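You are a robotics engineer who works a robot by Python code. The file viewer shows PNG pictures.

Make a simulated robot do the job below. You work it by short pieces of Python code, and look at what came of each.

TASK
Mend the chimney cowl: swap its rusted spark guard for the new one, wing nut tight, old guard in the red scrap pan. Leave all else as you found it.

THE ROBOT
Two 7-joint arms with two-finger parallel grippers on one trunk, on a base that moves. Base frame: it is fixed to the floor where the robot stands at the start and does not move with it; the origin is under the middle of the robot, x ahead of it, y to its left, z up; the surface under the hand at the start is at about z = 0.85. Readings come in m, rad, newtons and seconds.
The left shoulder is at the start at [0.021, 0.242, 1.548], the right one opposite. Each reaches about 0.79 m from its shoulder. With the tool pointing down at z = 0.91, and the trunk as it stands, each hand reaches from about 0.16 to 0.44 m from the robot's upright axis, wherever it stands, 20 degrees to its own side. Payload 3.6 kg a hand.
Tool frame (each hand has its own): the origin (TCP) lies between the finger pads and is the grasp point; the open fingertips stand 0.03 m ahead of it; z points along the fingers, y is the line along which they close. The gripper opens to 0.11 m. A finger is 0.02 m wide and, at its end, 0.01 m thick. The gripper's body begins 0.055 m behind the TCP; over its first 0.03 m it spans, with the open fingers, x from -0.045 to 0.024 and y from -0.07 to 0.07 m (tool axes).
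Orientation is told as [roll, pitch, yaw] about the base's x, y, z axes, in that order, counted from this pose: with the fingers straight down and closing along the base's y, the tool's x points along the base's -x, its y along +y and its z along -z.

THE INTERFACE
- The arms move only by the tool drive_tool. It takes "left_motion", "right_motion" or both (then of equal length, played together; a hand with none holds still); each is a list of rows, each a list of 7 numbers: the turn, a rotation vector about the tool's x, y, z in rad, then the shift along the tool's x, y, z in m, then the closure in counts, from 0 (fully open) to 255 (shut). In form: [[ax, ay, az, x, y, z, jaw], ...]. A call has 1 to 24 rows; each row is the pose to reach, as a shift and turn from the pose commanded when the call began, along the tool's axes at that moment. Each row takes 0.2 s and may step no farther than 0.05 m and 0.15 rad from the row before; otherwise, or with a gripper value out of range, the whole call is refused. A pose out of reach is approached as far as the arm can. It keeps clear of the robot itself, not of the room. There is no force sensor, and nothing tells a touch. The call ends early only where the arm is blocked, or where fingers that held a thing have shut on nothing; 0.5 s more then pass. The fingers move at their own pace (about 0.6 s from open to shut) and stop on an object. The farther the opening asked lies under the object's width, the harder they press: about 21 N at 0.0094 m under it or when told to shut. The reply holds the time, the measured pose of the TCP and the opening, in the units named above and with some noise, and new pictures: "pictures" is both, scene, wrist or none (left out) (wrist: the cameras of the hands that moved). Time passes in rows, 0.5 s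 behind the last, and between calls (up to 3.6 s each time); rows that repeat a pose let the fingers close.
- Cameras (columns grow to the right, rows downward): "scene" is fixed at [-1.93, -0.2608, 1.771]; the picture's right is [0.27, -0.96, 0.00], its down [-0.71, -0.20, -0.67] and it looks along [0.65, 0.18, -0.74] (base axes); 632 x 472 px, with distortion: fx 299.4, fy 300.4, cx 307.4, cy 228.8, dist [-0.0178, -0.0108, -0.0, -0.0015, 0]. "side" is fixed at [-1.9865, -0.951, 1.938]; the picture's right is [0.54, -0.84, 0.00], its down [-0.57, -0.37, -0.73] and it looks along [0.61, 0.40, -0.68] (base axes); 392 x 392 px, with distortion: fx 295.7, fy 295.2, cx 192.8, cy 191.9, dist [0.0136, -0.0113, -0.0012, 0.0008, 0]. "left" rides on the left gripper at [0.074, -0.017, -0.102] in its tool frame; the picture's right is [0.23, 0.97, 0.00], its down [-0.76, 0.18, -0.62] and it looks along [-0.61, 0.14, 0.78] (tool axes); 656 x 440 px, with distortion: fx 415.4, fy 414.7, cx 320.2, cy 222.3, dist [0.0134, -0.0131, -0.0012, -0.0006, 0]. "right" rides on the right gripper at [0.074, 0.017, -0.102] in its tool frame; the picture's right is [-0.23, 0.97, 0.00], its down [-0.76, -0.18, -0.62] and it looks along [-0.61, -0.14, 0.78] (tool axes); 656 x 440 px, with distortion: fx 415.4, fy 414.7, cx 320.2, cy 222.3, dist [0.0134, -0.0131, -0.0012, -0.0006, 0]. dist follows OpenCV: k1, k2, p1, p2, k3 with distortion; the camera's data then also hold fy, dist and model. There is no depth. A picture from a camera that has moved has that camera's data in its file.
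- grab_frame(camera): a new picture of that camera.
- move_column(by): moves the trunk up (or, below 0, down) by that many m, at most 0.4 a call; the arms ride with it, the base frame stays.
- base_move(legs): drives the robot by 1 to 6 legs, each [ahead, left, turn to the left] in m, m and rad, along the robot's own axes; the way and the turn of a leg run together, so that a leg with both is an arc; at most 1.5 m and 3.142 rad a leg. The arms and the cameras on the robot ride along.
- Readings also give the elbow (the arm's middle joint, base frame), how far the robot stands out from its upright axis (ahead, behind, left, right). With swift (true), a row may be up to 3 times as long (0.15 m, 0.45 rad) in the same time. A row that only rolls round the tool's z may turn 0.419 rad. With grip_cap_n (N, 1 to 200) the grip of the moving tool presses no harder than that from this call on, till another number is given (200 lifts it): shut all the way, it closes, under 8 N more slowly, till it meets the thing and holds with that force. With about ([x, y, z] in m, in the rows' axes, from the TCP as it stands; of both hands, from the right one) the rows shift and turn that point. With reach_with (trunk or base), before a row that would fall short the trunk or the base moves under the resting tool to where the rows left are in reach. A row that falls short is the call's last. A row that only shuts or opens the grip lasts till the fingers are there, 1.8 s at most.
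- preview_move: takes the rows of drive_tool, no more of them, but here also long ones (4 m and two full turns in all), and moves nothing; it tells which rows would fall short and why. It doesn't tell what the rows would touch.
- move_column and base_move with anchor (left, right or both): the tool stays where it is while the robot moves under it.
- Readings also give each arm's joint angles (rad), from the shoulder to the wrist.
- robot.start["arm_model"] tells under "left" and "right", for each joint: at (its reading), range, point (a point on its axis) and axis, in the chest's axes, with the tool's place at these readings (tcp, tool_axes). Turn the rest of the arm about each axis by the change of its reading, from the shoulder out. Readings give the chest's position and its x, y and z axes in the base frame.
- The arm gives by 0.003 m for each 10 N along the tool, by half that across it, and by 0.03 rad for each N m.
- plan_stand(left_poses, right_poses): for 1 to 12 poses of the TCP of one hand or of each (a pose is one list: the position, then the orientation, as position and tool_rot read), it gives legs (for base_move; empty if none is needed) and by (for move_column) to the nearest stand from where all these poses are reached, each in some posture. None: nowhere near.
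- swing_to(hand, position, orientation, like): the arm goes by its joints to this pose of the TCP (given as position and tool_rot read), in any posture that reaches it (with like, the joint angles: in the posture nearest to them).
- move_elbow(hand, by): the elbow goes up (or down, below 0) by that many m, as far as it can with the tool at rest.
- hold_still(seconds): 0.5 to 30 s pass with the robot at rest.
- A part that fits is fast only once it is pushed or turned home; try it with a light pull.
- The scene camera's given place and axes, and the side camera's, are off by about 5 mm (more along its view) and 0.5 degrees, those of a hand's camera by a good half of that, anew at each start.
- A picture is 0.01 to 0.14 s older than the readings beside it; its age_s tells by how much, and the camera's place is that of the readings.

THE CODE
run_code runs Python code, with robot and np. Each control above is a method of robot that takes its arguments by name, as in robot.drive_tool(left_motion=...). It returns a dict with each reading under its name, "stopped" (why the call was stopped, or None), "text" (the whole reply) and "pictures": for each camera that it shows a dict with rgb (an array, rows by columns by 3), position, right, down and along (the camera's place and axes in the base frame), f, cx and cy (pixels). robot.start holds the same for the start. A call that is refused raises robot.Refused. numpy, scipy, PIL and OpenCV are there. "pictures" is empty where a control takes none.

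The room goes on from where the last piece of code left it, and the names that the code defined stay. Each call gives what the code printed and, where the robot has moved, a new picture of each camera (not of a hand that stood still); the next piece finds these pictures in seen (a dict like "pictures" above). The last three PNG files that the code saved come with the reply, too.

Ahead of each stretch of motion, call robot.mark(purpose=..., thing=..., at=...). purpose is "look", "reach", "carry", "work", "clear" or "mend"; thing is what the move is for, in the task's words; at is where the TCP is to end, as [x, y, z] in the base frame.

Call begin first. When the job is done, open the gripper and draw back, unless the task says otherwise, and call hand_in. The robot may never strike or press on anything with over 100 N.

Request:
begin()

```text
The code runs in /workdir/runs/start0.
time: 0.0
left_position: [0.4676, 0.047, 1.1924]
left_tool_rot: [0.0, -0.001, 0.001]
left_gripper_width: 0.11
left_joint angles: [0.592, -0.22, -0.36, 1.295, 0.997, -2.48, 1.396]
left_elbow: [0.2089, 0.161, 1.3117]
right_position: [0.3457, -0.3232, 1.1953]
right_tool_rot: [-0.001, 0.002, 0.0]
right_gripper_width: 0.1098
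right_joint angles: [0.204, 0.78, -0.34, 2.005, 1.686, -2.313, 1.408]
right_elbow: [0.0948, -0.455, 1.3279]
trunk travel left (down, up): [-0.661, 0.102]
robot x, y, heading: [-0.003, -0.002, -0.0]
stands out: [0.518, 0.27, 0.305, 0.533]
chest position: [0.0012, -0.0002, 1.5488]
chest axes: [[1.0, 0.0, -0.0028], [0.0, 1.0, 0.0002], [0.0028, -0.0002, 1.0]]
at 0 s; pictures: scene, right, left, side
```

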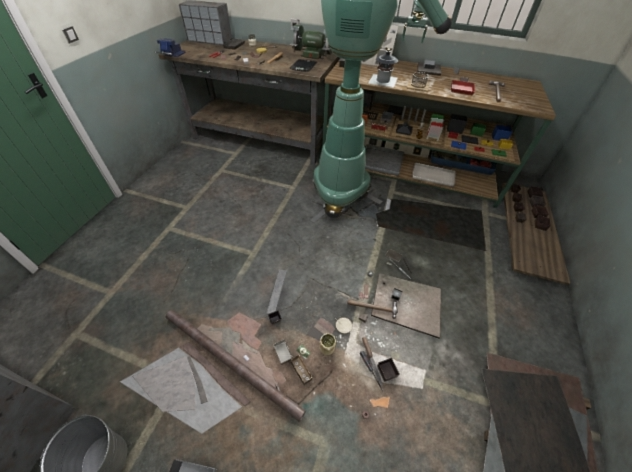

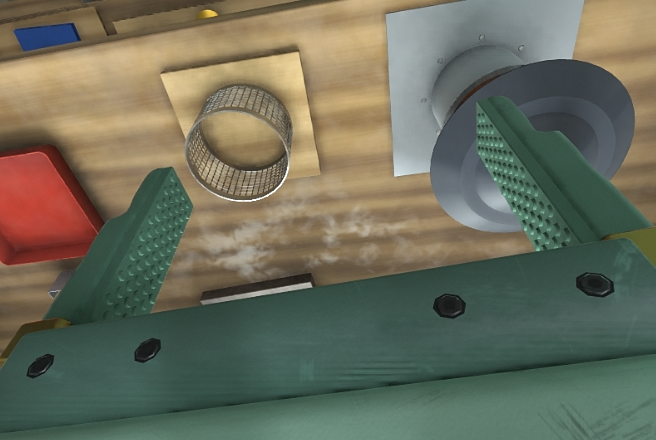

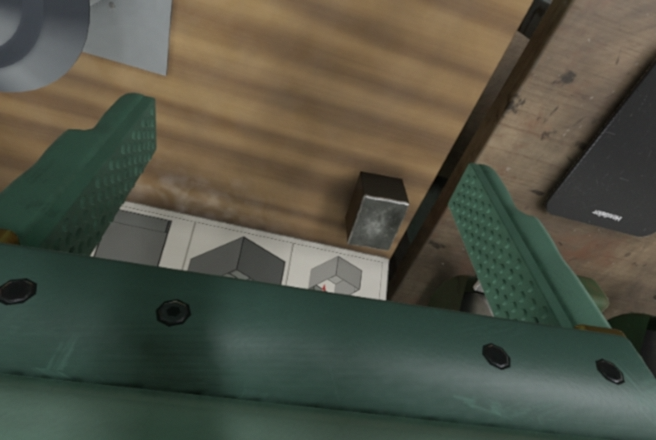

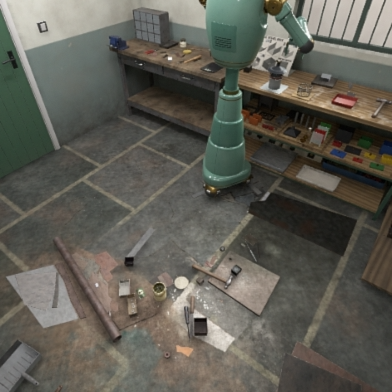

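```python
from PIL import Image
import cv2, json
print(robot.start.keys())
P=robot.start['pictures']
for k,v in P.items():
    print(k,{a:b for a,b in v.items() if a!='rgb'})
def crop(pic,box,s,name):
    im=Image.fromarray(pic['rgb']).crop(box)
    im=im.resize((int(im.width*s),int(im.height*s)),Image.LANCZOS); im.save(name)
crop(P['scene'],(340,10,520,130),7,'a.png')
crop(P['side'],(240,20,392,130),8,'b.png')
crop(P['right'],(0,0,656,440),2,'c.png')
print(robot.start['arm_model'])
```

```text
dict_keys(['stopped', 'text', 'time', 'left_position', 'left_tool_rot', 'left_gripper_width', 'left_joint angles', 'left_elbow', 'right_position', 'right_tool_rot', 'right_gripper_width', 'right_joint angles', 'right_elbow', 'trunk travel left (down, up)', 'robot x, y, heading', 'stands out', 'chest position', 'chest axes', 'pictures', 'arm_model'])
scene {'position': array([-1.93  , -0.2608,  1.771 ]), 'right': array([ 0.2687, -0.9632,  0.    ]), 'down': array([-0.7114, -0.1985, -0.6741]), 'along': array([ 0.6493,  0.1812, -0.7386]), 'f': 299.4, 'cx': 307.4, 'cy': 228.8, 'fy': 300.4, 'dist': array([-0.0178, -0.0108, -0.    , -0.0015,  0.    ]), 'model': 'radial', 'age_s': 0.047}
right {'position': array([ 0.2737, -0.3064,  1.2958]), 'right': array([2.276e-01, 9.737e-01, 4.000e-04]), 'down': array([ 0.7629, -0.1785,  0.6214]), 'along': array([ 0.6051, -0.1411, -0.7835]), 'f': 415.4, 'cx': 320.2, 'cy': 222.3, 'fy': 414.7, 'dist': array([ 0.0134, -0.0131, -0.0012, -0.0006,  0.    ]), 'model': 'radial', 'age_s': 0.036}
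left {'position': array([0.3935, 0.0315, 1.2956]), 'right': array([-2.268e-01,  9.740e-01,  2.000e-04]), 'down': array([0.7615, 0.1772, 0.6234]), 'along': array([ 0.6071,  0.1414, -0.7819]), 'f': 415.4, 'cx': 320.2, 'cy': 222.3, 'fy': 414.7, 'dist': array([ 0.0134, -0.0131, -0.0012, -0.0006,  0.    ]), 'model': 'radial', 'age_s': 0.023}
side {'position': array([-1.9865, -0.951 ,  1.938 ]), 'right': array([ 0.543 , -0.8397,  0.    ]), 'down': array([-0.5738, -0.371 , -0.7301]), 'along': array([ 0.6131,  0.3965, -0.6833]), 'f': 295.7, 'cx': 192.8, 'cy': 191.9, 'fy': 295.2, 'dist': array([ 0.0136, -0.0113, -0.0012,  0.0008,  0.    ]), 'model': 'radial', 'age_s': 0.026}
{'left': {'at': [0.59114, -0.22044, -0.35989, 1.29573, 0.99588, -2.48011, 1.39714], 'range': [[-1.15192, 2.96706], [-0.40143, 2.56563], [-2.56563, 2.56563], [0.03491, 2.51327], [-2.86234, 2.86234], [-2.86234, 2.86234], [-3.00197, 3.00197]], 'point': [[0.0195, 0.1739, 0.0002], [0.0195, 0.242, 0.0002], [0.0704, 0.2215, -0.0756], [0.2106, 0.1637, -0.2354], [0.2988, 0.1243, -0.2311], [0.4661, 0.0479, -0.1638], [0.4663, 0.048, -0.2188]], 'axis': [[0.0, -1.0, 0.0002], [0.8301, 0.0001, 0.5576], [-0.5441, 0.2188, 0.81], [-0.4064, -0.9133, -0.0263], [-0.8542, 0.39, -0.3437], [-0.8542, -0.1497, 0.4979], [-0.0027, -0.0001, 1.0]], 'slides': [False, False, False, False, False, False, False], 'tcp': [0.4666, 0.048, -0.3538], 'tool_axes': [[-1.0, 0.0, -0.0027], [0.0, 1.0, 0.0001], [0.0027, 0.0001, -1.0]]}, 'right': {'at': [0.20438, 0.78016, -0.33999, 2.00556, 1.68512, -2.31343, 1.40761], 'range': [[-1.15192, 2.96706], [-0.40143, 2.56563], [-2.56563, 2.56563], [0.03491, 2.51327], [-2.86234, 2.86234], [-2.86234, 2.86234], [-3.00197, 3.00197]], 'point': [[0.0195, -0.1734, 0.0003], [0.0195, -0.2414, 0.0003], [0.033, -0.3073, -0.0648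], [0.0929, -0.454, -0.2179], [0.1842, -0.4226, -0.213], [0.3447, -0.3225, -0.1623], [0.3448, -0.3225, -0.2173]], 'axis': [[0.0, -1.0, 0.0002], [-0.9791, 0.0, -0.2033], [0.1445, -0.7035, -0.6959], [0.1916, -0.67, 0.7172], [0.8196, 0.5112, 0.2586], [0.8555, -0.1411, -0.4982], [0.0022, -0.0001, -1.0]], 'slides': [False, False, False, False, False, False, False], 'tcp': [0.3451, -0.3225, -0.3523], 'tool_axes': [[-1.0, 0.0005, -0.0022], [0.0005, 1.0, -0.0001], [0.0022, -0.0001, -1.0]]}}
at 0 s; pictures: a.png, b.png, c.png
```

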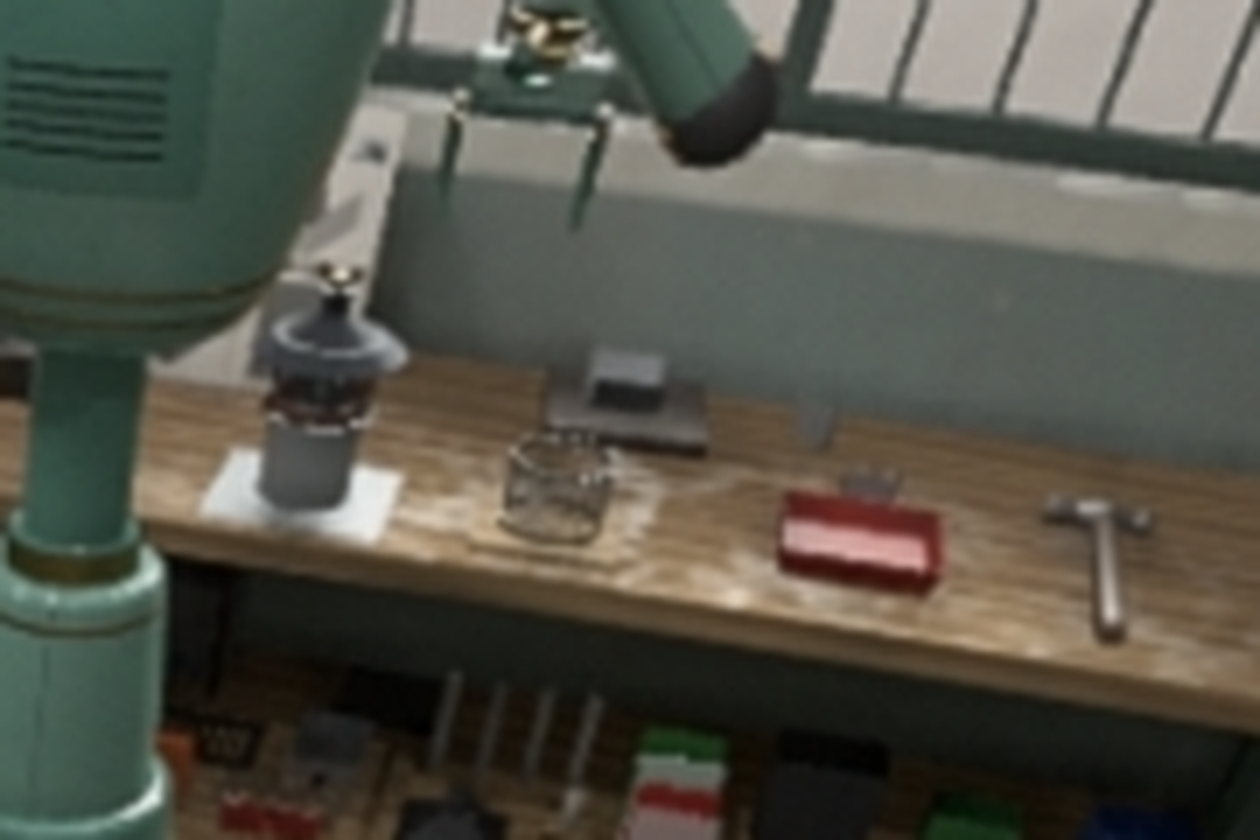

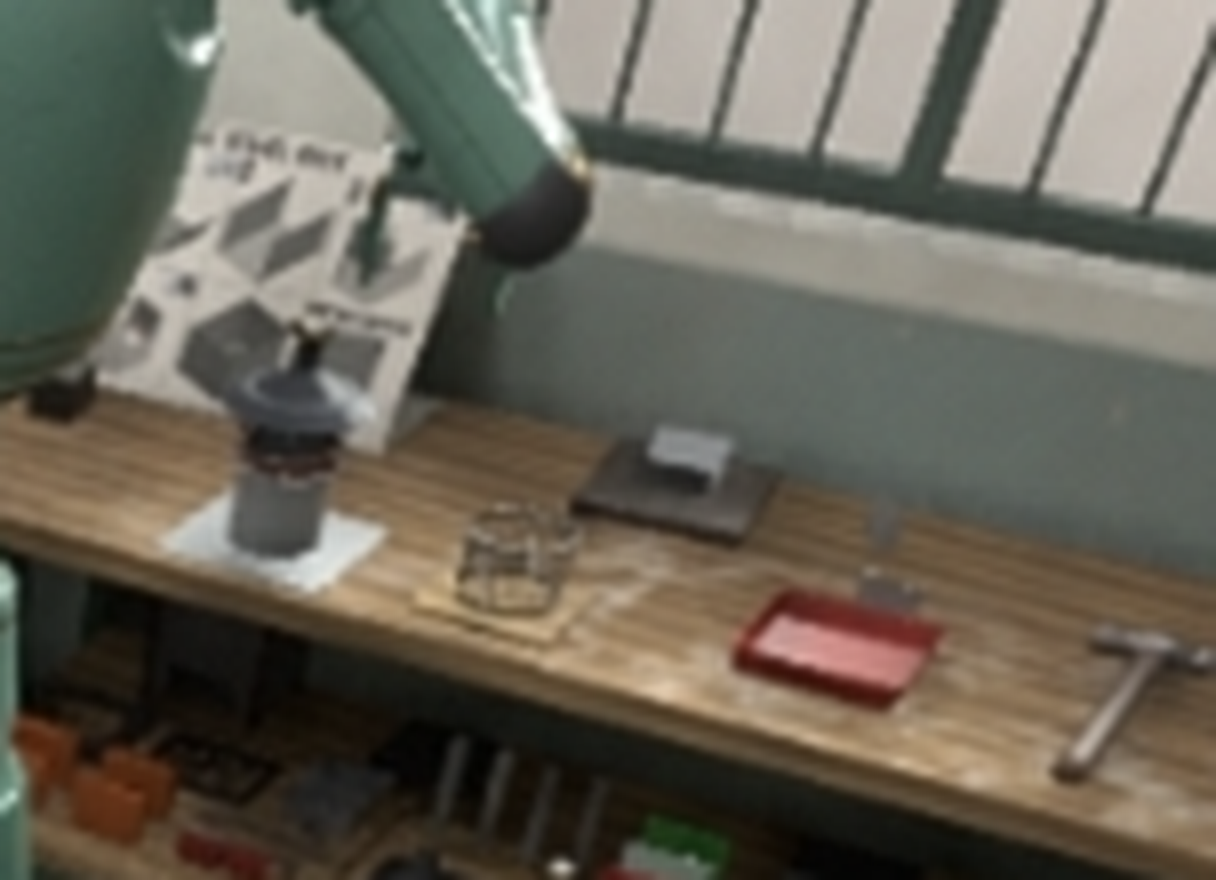

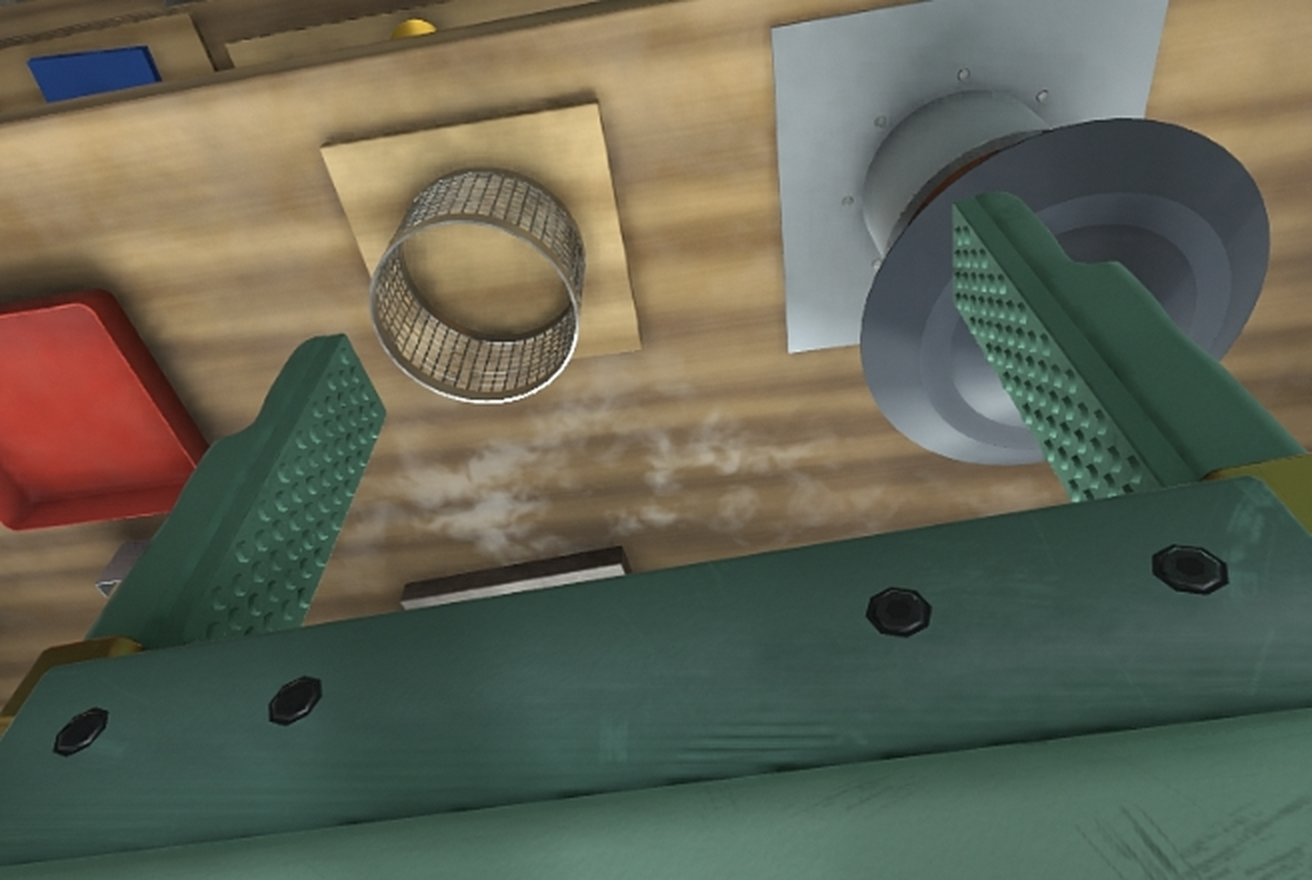

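```python
from scipy.spatial.transform import Rotation as Rot
from scipy.optimize import least_squares
def K(p): return np.array([[p['f'],0,p['cx']],[0,p['fy'],p['cy']],[0,0,1.]])
def Rc(p): return np.array([p['right'],p['down'],p['along']])
def ray(p,u,v):
    x=cv2.undistortPoints(np.array([[[u,v]]],float),K(p),np.array(p['dist'],float))[0,0]
    d=Rc(p).T@np.array([x[0],x[1],1.]); return np.array(p['position']),d/np.linalg.norm(d)
def onz(p,u,v,z):
    o,d=ray(p,u,v); return o+d*(z-o[2])/d[2]
def proj(p,X):
    X=np.atleast_2d(np.array(X,float)); Y=(X-np.array(p['position']))@Rc(p).T
    return cv2.projectPoints(Y,np.zeros(3),np.zeros(3),K(p),np.array(p['dist'],float))[0][:,0]
def tri(obs):
    A=np.zeros((3,3));b=np.zeros(3)
    for p,u,v in obs:
        o,d=ray(p,u,v);M=np.eye(3)-np.outer(d,d);A+=M;b+=M@o
    X=np.linalg.solve(A,b)
    return X,[ (proj(p,X)[0]-[u,v]).round(1) for p,u,v in obs]
np.set_printoptions(precision=4,suppress=True,linewidth=160)
def avg(cam,n=8):
    fs=[robot.grab_frame(camera=cam) for i in range(n)]
    fs=[f['pictures'][cam] if 'pictures' in f else f for f in fs]
    p=dict(fs[-1]); p['rgb']=np.mean([f['rgb'].astype(float) for f in fs],0).round().astype(np.uint8)
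    for k in ('position','right','down','along'): p[k]=np.mean([f[k] for f in fs],0)
    return p
g=robot.grab_frame(camera='scene'); print(g.keys(), g.get('time'))
S0={c:avg(c) for c in ('scene','side','right','left')}
g=robot.grab_frame(camera='scene'); print(g.get('text'))
crop(S0['scene'],(365,40,405,92),18,'a.png')
crop(S0['side'],(256,52,296,98),20,'b.png')
crop(S0['left'],(0,0,656,440),2,'c.png')
r=S0['right']
for n,(u,v) in dict(pl1=(386,14),pl2=(394.5,176),b1=(161,73.5),b2=(298.5,51.5),b3=(320,175),pan1=(50,145),pan2=(5,263),edge1=(0,63),edge2=(340,1)).items(): print(n,onz(r,u,v,0.85))
l=S0['left']; print(onz(l,166,74,.85))
```

```text
dict_keys(['stopped', 'text', 'taken', 'pictures']) None
taken
pl1 [ 0.3794 -0.2648  0.85  ]
pl2 [ 0.5668 -0.2788  0.85  ]
b1 [ 0.3827 -0.5054  0.85  ]
b2 [ 0.3939 -0.3572  0.85  ]
b3 [ 0.544  -0.3697  0.85  ]
pan1 [ 0.4308 -0.6726  0.85  ]
pan2 [ 0.5873 -0.858   0.85  ]
edge1 [ 0.3346 -0.6643  0.85  ]
edge2 [ 0.3581 -0.3064  0.85  ]
[ 0.5799 -0.0935  0.85  ]
at 0 s; pictures: a.png, b.png, c.png
```

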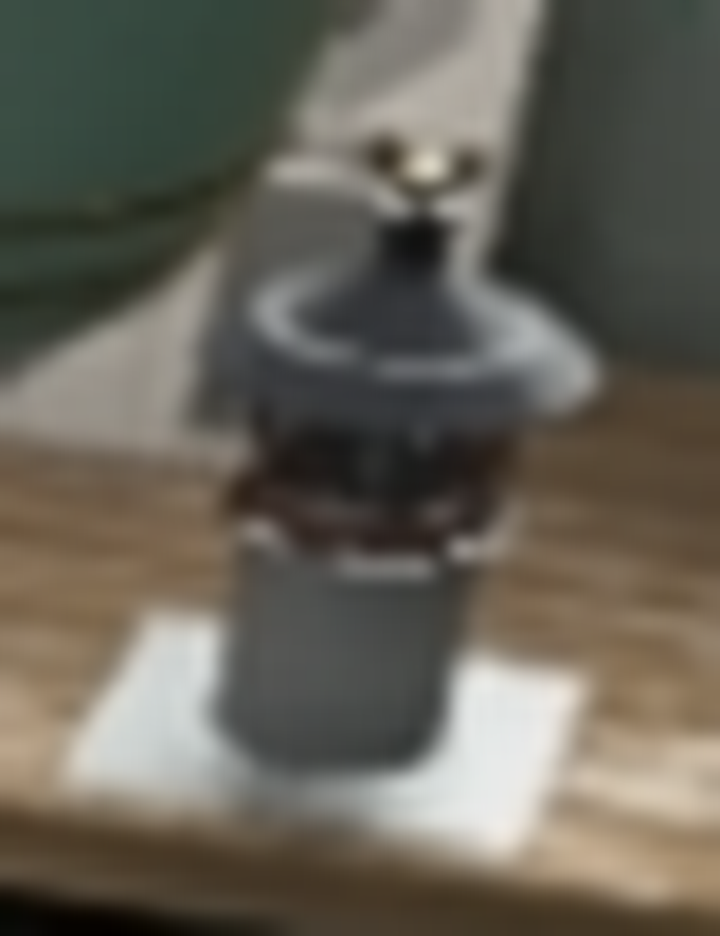

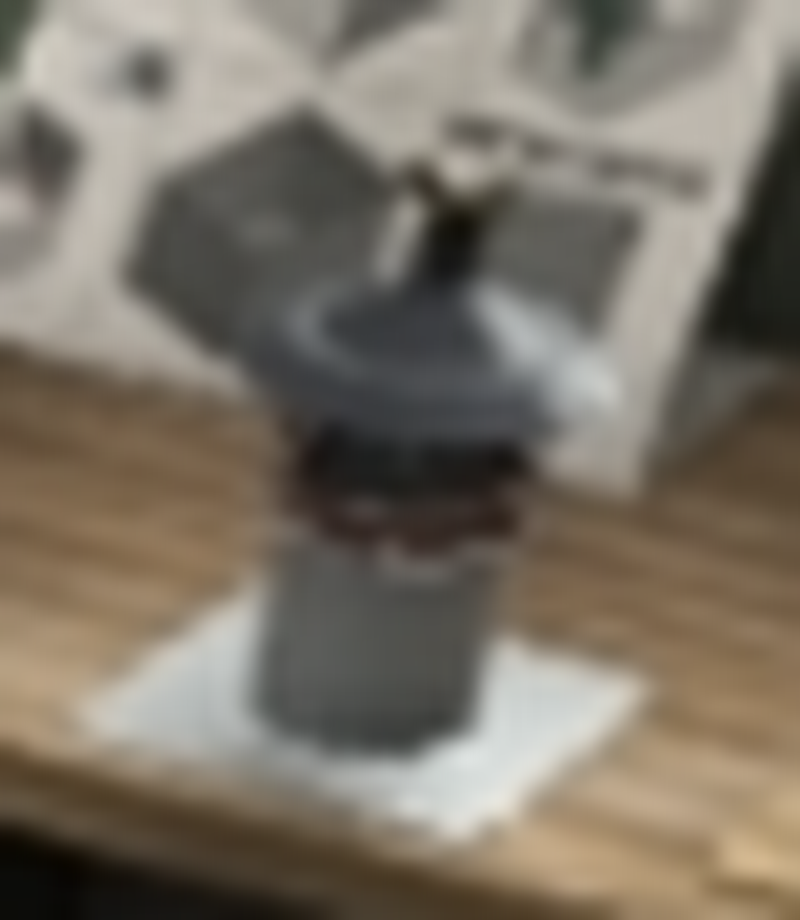

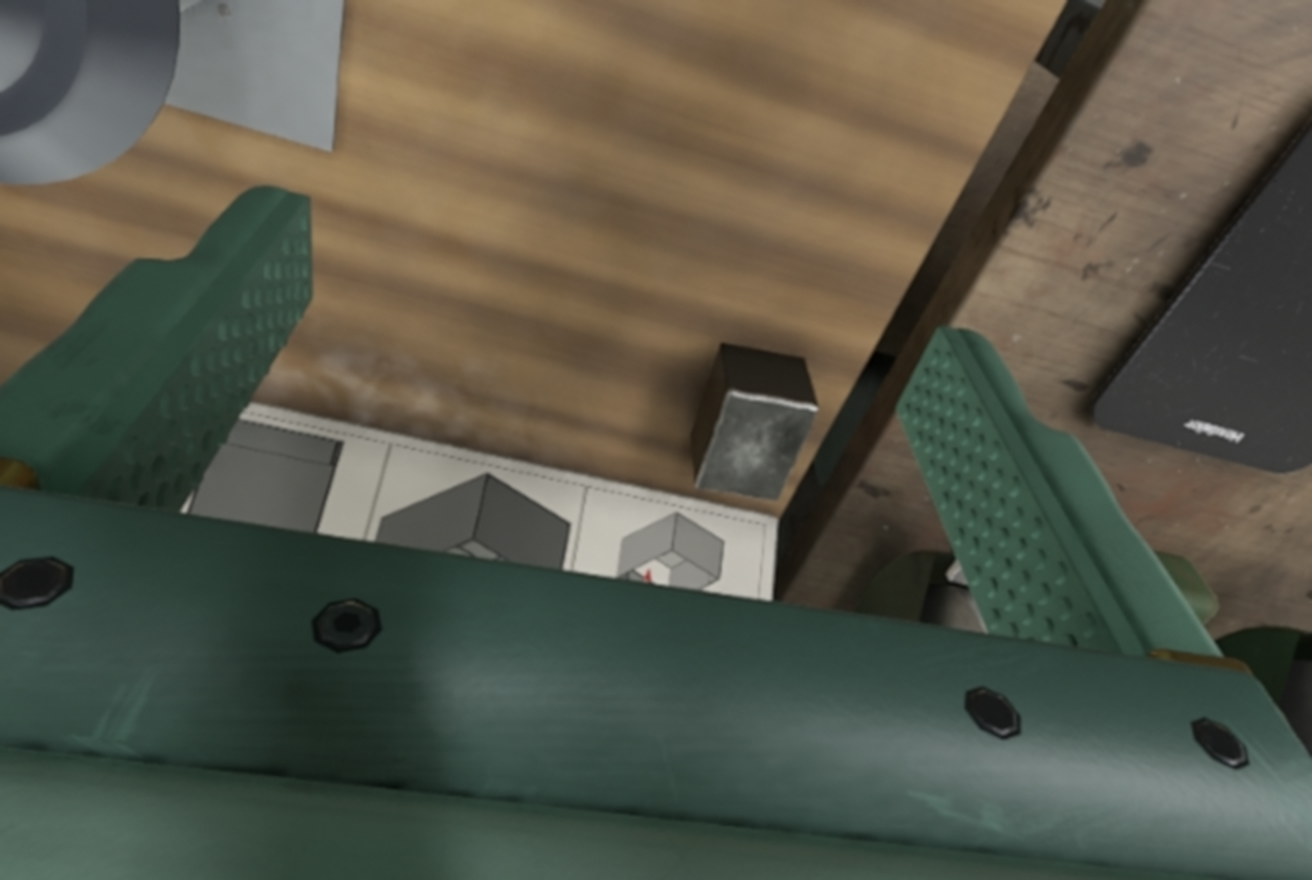

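```python
sc,sd=S0['scene'],S0['side']
f1=lambda x,y:(365+x/18-.5,40+y/18-.5)
f2=lambda x,y:(256+x/20-.5,52+y/20-.5)
C=np.array([0.4797,-0.179])
cor=np.array([[0.3794,-0.2648,.85],[0.5668,-0.2788,.85],[0.5799,-0.0935,.85],[0.3925,-0.0795,.85]])
o1=np.array([f1(505,862),f1(590,675),f1(150,612),f1(58,785)]);o2=np.array([f2(460,845),f2(655,682),f2(270,560),f2(72,715)])
print(proj(sc,cor)-o1);print(proj(sd,cor)-o2)
d1=(proj(sc,cor)-o1).mean(0); d2=(proj(sd,cor)-o2)[[0,1,3]].mean(0)
def onaxis(p,uv,c):
    o,d=ray(p,*uv); t=((c-o[:2])@d[:2])/(d[:2]@d[:2]); return o+t*d
for n,a in dict(wingL=(370,145),wingR=(485,160),nut=(425,165),nutb=(420,195),knobtop=(415,222),knobb=(410,270),kl=(380,240),kr=(447,245),rimR=(603,372),rimL=(215,330),gl=(235,490),gr=(508,515),pl=(218,700),pr=(450,725)).items():
    print(n,onaxis(sc,np.array(f1(*a))+d1,C))
for n,a in dict(wingL=(405,170),wingR=(520,180),nut=(465,175),knobtop=(455,215),knobb=(445,280),rimR=(620,395),rimL=(240,345)).items():
    print(n,onaxis(sd,np.array(f2(*a))+d2,C))
def fitcirc(obs,x0,fix={}):
    names=['x','y','z','r']; free=[i for i,n in enumerate(names) if n not in fix]
    def full(q):
        x=np.array(x0,float)
        for i,n in enumerate(names):
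            if n in fix:x[i]=fix[n]
        x[free]=q;return x
    def res(q):
        x=full(q);o=[]
        for p,pts in obs:
            for u,v in pts:
                X=onz(p,u,v,x[2]);o.append(np.hypot(*(X[:2]-x[:2]))-x[3])
        return o
    s=least_squares(res,np.array(x0,float)[free]);return full(s.x),np.std(s.fun)
h=lambda L:[(a/2-.25,b/2-.25) for a,b in L]
print('hood',fitcirc([(r,h([(861,340),(880,410),(930,450),(1000,464),(1268,230),(1240,165),(1140,119),(1050,128),(900,235),(1240,335)])),(l,h([(180,30),(165,105),(110,162),(30,184)]))],[.48,-.18,1.02,.08]))
print('newbot',fitcirc([(r,h([(480,169),(430,182),(540,183),(578,230)]))],[.46,-.44,.86,.05],{'z':.858}))
top=h([(371,300),(390,245),(460,214),(540,243),(579,310),(555,375),(490,402),(410,372)])
for z in (.91,.92,.93,.94): print('newtop',fitcirc([(r,top)],[.46,-.44,.86,.05],{'z':z}))
crop(r,(150,40,330,215),6,'a.png');crop(r,(380,0,656,240),5,'b.png')
```

```text
[[-0.1183  1.6348]
 [-1.107   2.4816]
 [-0.3815  2.6432]
 [-0.2407  2.2307]]
[[-0.4078 -0.1502]
 [-0.6485  0.3404]
 [-0.9214  1.2213]
 [-1.0514  0.6594]]
wingL [ 0.4788 -0.1577  1.0729]
wingR [ 0.4803 -0.2027  1.0711]
nut [ 0.4797 -0.1801  1.0674]
nutb [ 0.4797 -0.1801  1.0566]
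knobtop [ 0.4797 -0.18    1.0468]
knobb [ 0.4798 -0.1813  1.0294]
kl [ 0.4793 -0.1676  1.0392]
kr [ 0.4801 -0.1939  1.0396]
rimR [ 0.4796 -0.2634  0.9996]
rimL [ 0.4752 -0.1086  1.0015]
gl [ 0.4768 -0.1263  0.9416]
gr [ 0.4803 -0.2371  0.9422]
pl [ 0.4772 -0.1328  0.8583]
pr [ 0.4804 -0.2298  0.8578]
wingL [ 0.4726 -0.1569  1.0697]
wingR [ 0.4862 -0.2005  1.0698]
nut [ 0.4799 -0.1796  1.0698]
knobtop [ 0.4796 -0.1787  1.054 ]
knobb [ 0.4799 -0.1797  1.0282]
rimR [ 0.501  -0.255   0.9901]
rimL [ 0.4547 -0.1067  0.9952]
hood (array([ 0.4794, -0.1792,  0.9951,  0.0793]), np.float64(0.000624039874689264))
newbot (array([ 0.4606, -0.4365,  0.858 ,  0.0527]), np.float64(0.0006852959097009583))
newtop (array([ 0.4668, -0.4404,  0.91  ,  0.0548]), np.float64(0.0006646146934505254))
newtop (array([ 0.4618, -0.4369,  0.92  ,  0.0534]), np.float64(0.0006473877703428693))
newtop (array([ 0.4568, -0.4334,  0.93  ,  0.052 ]), np.float64(0.000630160847235626))
newtop (array([ 0.4518, -0.43  ,  0.94  ,  0.0505]), np.float64(0.0006129339241291146))
at 0 s; pictures: a.png, b.png
```

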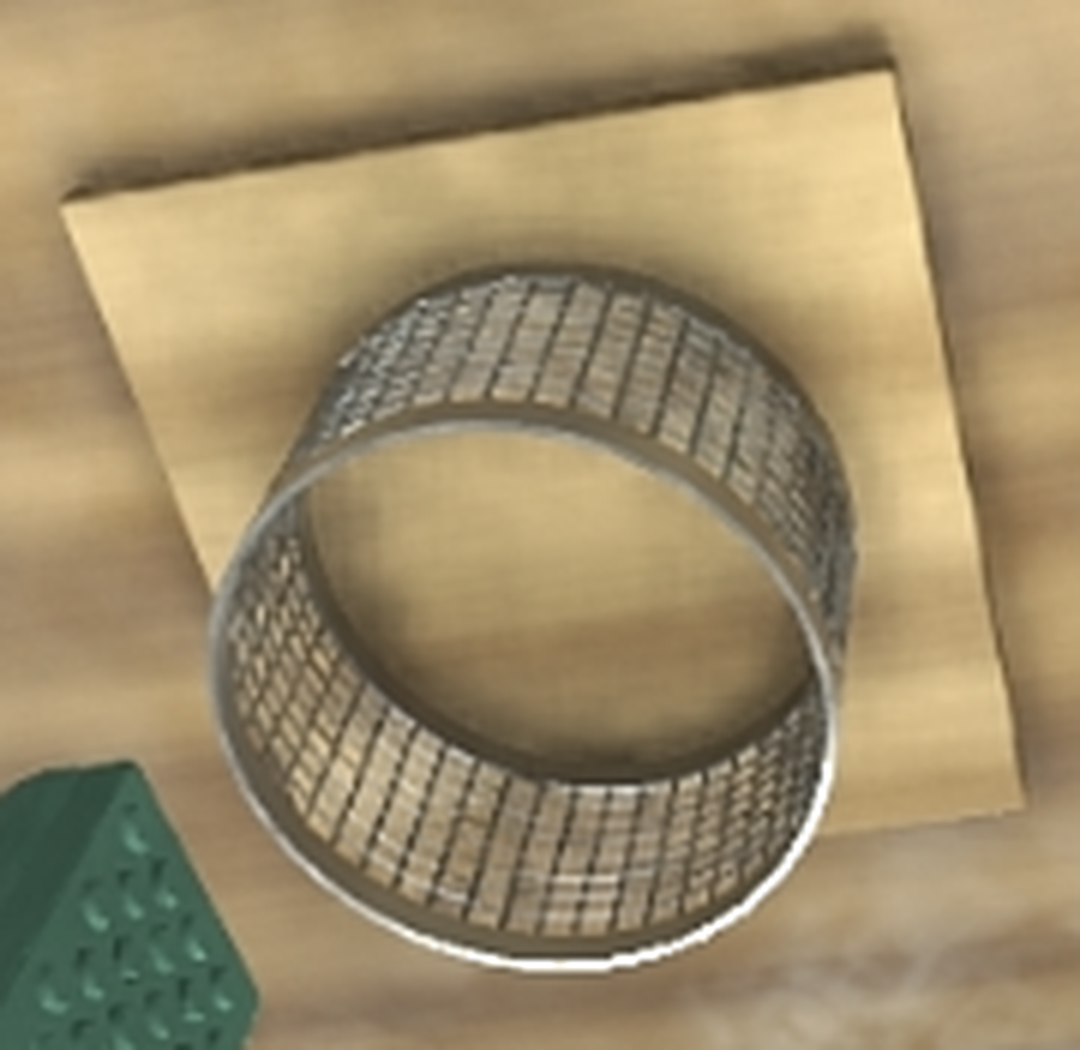

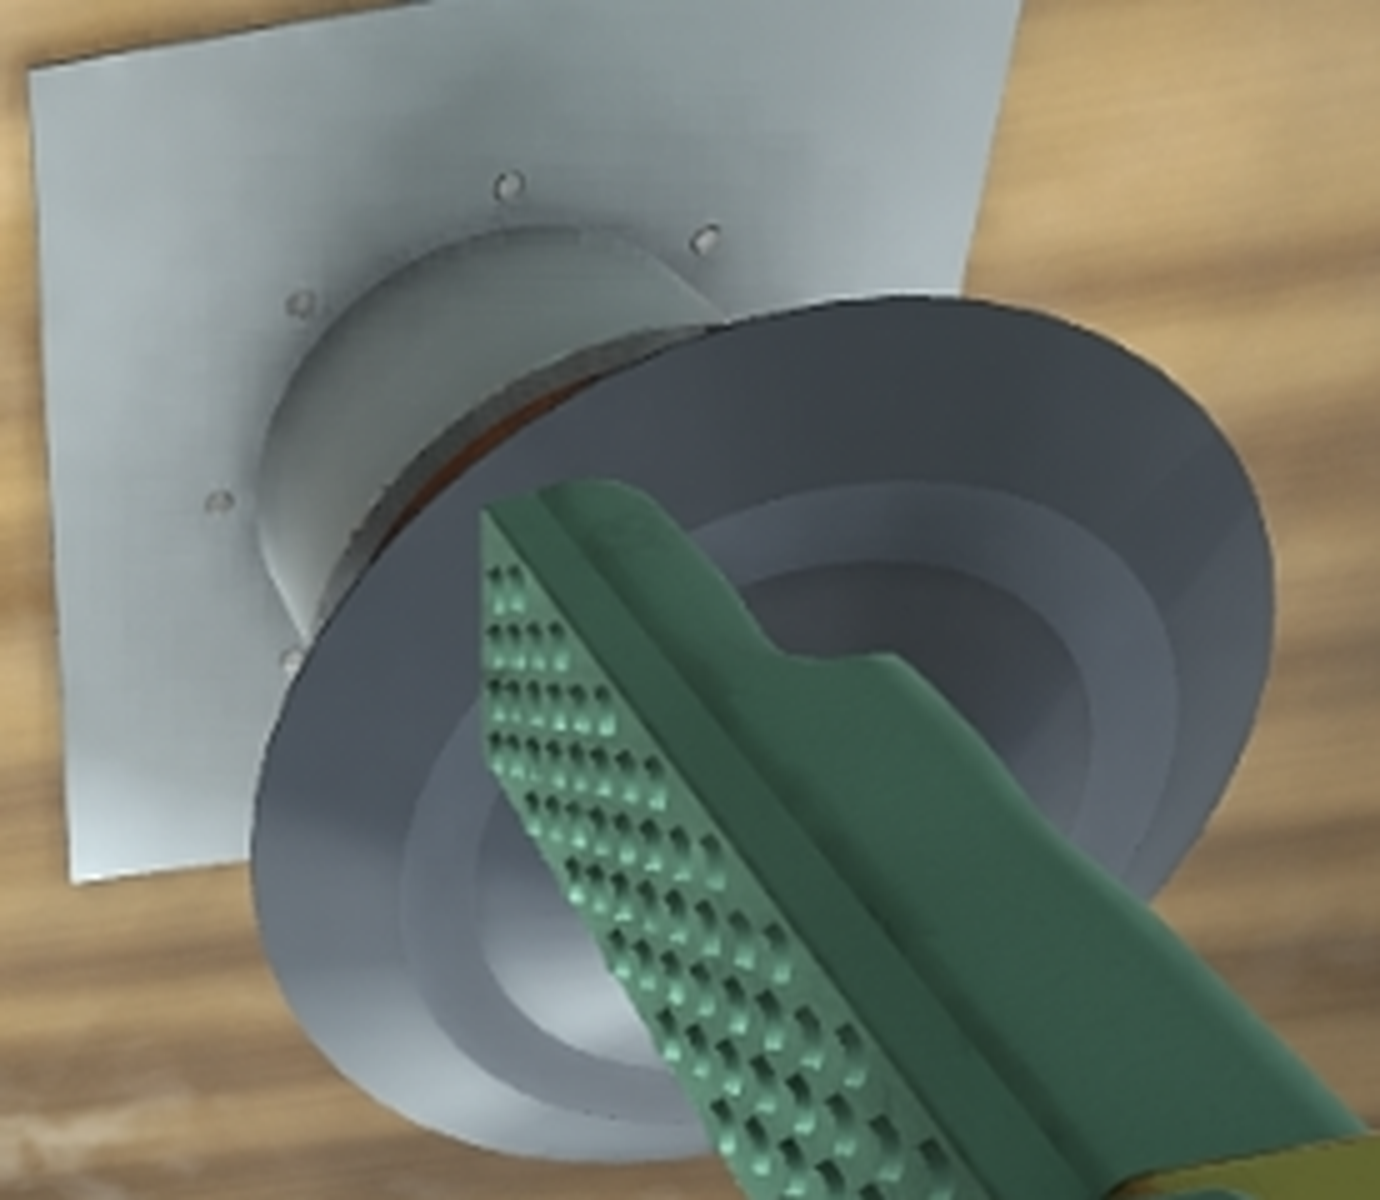

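```python
def topdown(p,z,xr,yr,res,off=(0,0)):
    xs=np.arange(xr[1],xr[0],-res);ys=np.arange(yr[1],yr[0],-res)
    Y,X=np.meshgrid(ys,xs);W=np.stack([X,Y,X*0+z],-1).reshape(-1,3)
    uv=(proj(p,W)-np.array(off)).reshape(len(xs),len(ys),2).astype(np.float32)
    c=((W-p['position'])@Rc(p).T); bad=((c[:,2]<=0)|(np.hypot(c[:,0],c[:,1])>1.5*c[:,2])).reshape(len(xs),len(ys))
    uv[bad]=-10
    return cv2.remap(p['rgb'],uv[...,0],uv[...,1],cv2.INTER_CUBIC)
def grid(im,xr,yr,res,st):
    im=im.copy()
    for x in np.arange(np.ceil(xr[0]/st)*st,xr[1],st):
        v=int(round((xr[1]-x)/res));cv2.line(im,(0,v),(im.shape[1],v),(0,255,255),1);cv2.putText(im,'%.3f'%x,(2,v-2),0,.4,(255,255,0))
    for y in np.arange(np.ceil(yr[0]/st)*st,yr[1],st):
        u=int(round((yr[1]-y)/res));cv2.line(im,(u,0),(u,im.shape[0]),(0,255,255),1);cv2.putText(im,'%.3f'%y,(u+2,12),0,.4,(255,255,0))
    return im
xr,yr=(.25,1.0),(-1.15,.35)
Image.fromarray(grid(topdown(r,.85,xr,yr,.001),xr,yr,.001,.1)).save('a.png')
Image.fromarray(grid(topdown(sd,.85,xr,yr,.001,d2),xr,yr,.001,.1)).save('b.png')
for lp,rp in [([[.4795,-.179,1.085,0,0,0],[.4795,-.179,1.16,0,0,0]],[[.4795,-.179,1.16,0,0,0],[.4795,-.23,1.0,0,0,0],[.46,-.49,.92,0,0,0],[.5,-.72,.92,0,0,0]])]:
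    print(robot.plan_stand(left_poses=lp,right_poses=rp))
    print(robot.plan_stand(left_poses=lp,right_poses=rp[:3]))
```

```text
{'stopped': None, 'text': 'legs: [[0.075, -0.15, 0.0]]\nby: -0.4', 'legs': [[0.075, -0.15, 0.0]], 'by': -0.4, 'pictures': {}}
{'stopped': None, 'text': 'legs: [[0.075, -0.15, 0.0]]\nby: -0.3', 'legs': [[0.075, -0.15, 0.0]], 'by': -0.3, 'pictures': {}}
at 0 s; pictures: scene, side, a.png, b.png
```

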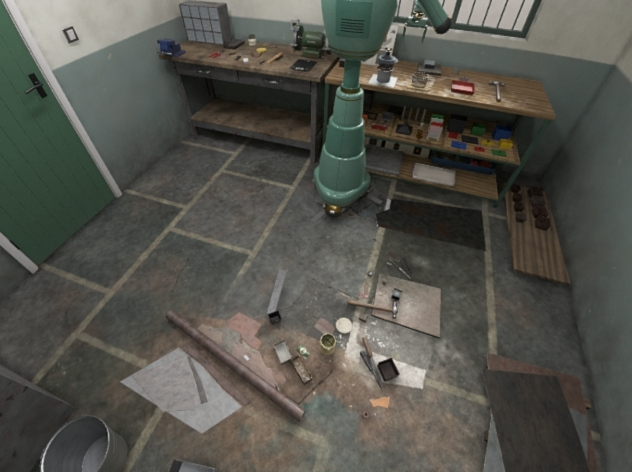

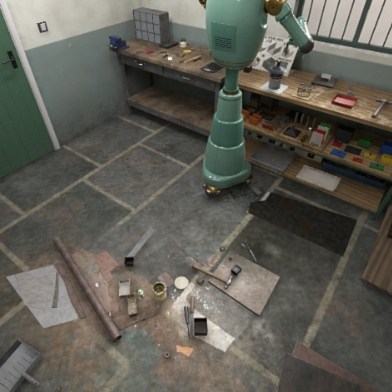

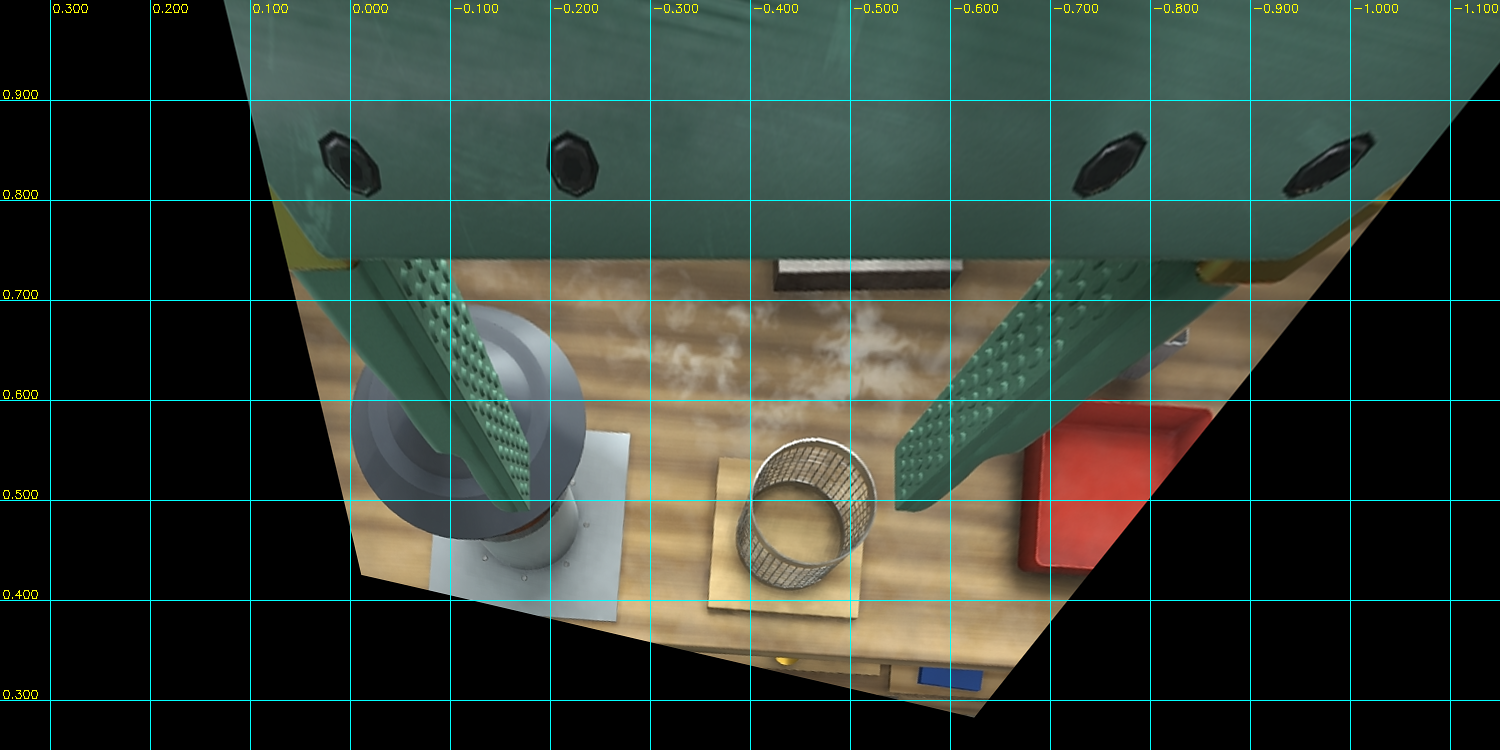

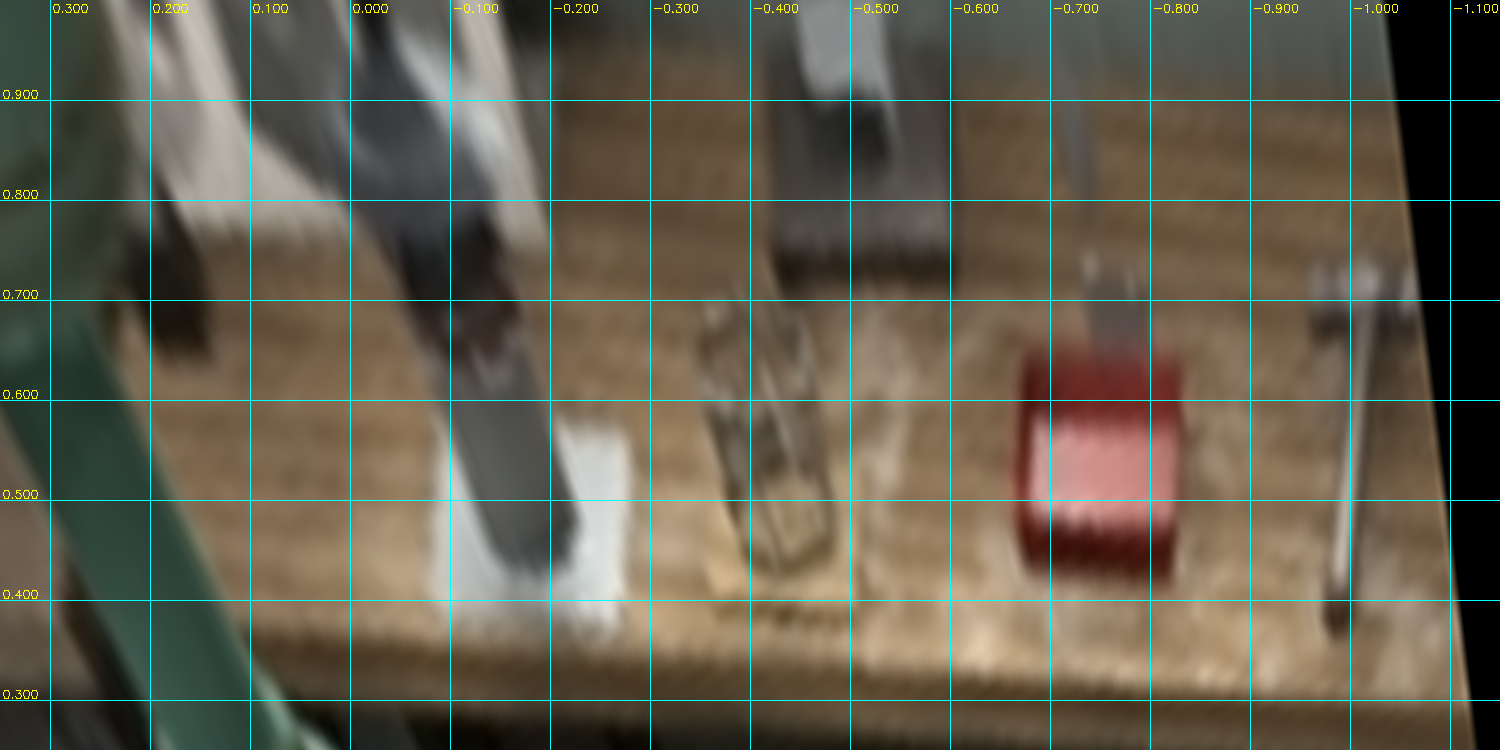

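```python
xr,yr=(-.5,.7),(-1.0,.5)
Image.fromarray(grid(topdown(sc,0,xr,yr,.00125,d1),xr,yr,.00125,.1)).save('a.png')
crop(sc,(300,140,440,240),9,'b.png');crop(sd,(190,130,310,230),9,'c.png')
AM=robot.start['arm_model']
def fk(hand,q,allp=False):
    m=AM[hand];R=np.eye(3);t=np.zeros(3);pts=[]
    for i in range(7):
        p=np.array(m['point'][i]);a=np.array(m['axis'][i]);a=a/np.linalg.norm(a)
        pts.append(R@p+t)
        Ri=Rot.from_rotvec(a*(q[i]-m['at'][i])).as_matrix()
        t=t+R@(p-Ri@p);R=R@Ri
    T=np.array(m['tool_axes']).T
    return (R@np.array(m['tcp'])+t,R@T,pts)
R0=np.diag([-1.,1,-1])
def RM(rpy): return Rot.from_euler('xyz',rpy).as_matrix()@R0
def rpy(R): return Rot.from_matrix(R@R0.T).as_euler('xyz')
for q4 in (0.035,.3,.5,.8,1.3):
    q=np.array(AM['right']['at']);q[3]=q4;_,_,pts=fk('right',q);print(q4,np.linalg.norm(pts[5]-pts[1]))
```

```text
0.035 0.6009175791652329
0.3 0.6019832756456357
0.5 0.5958049316819805
0.8 0.5754295654191699
1.3 0.5131677224264246
at 0 s; pictures: a.png, b.png, c.png
```

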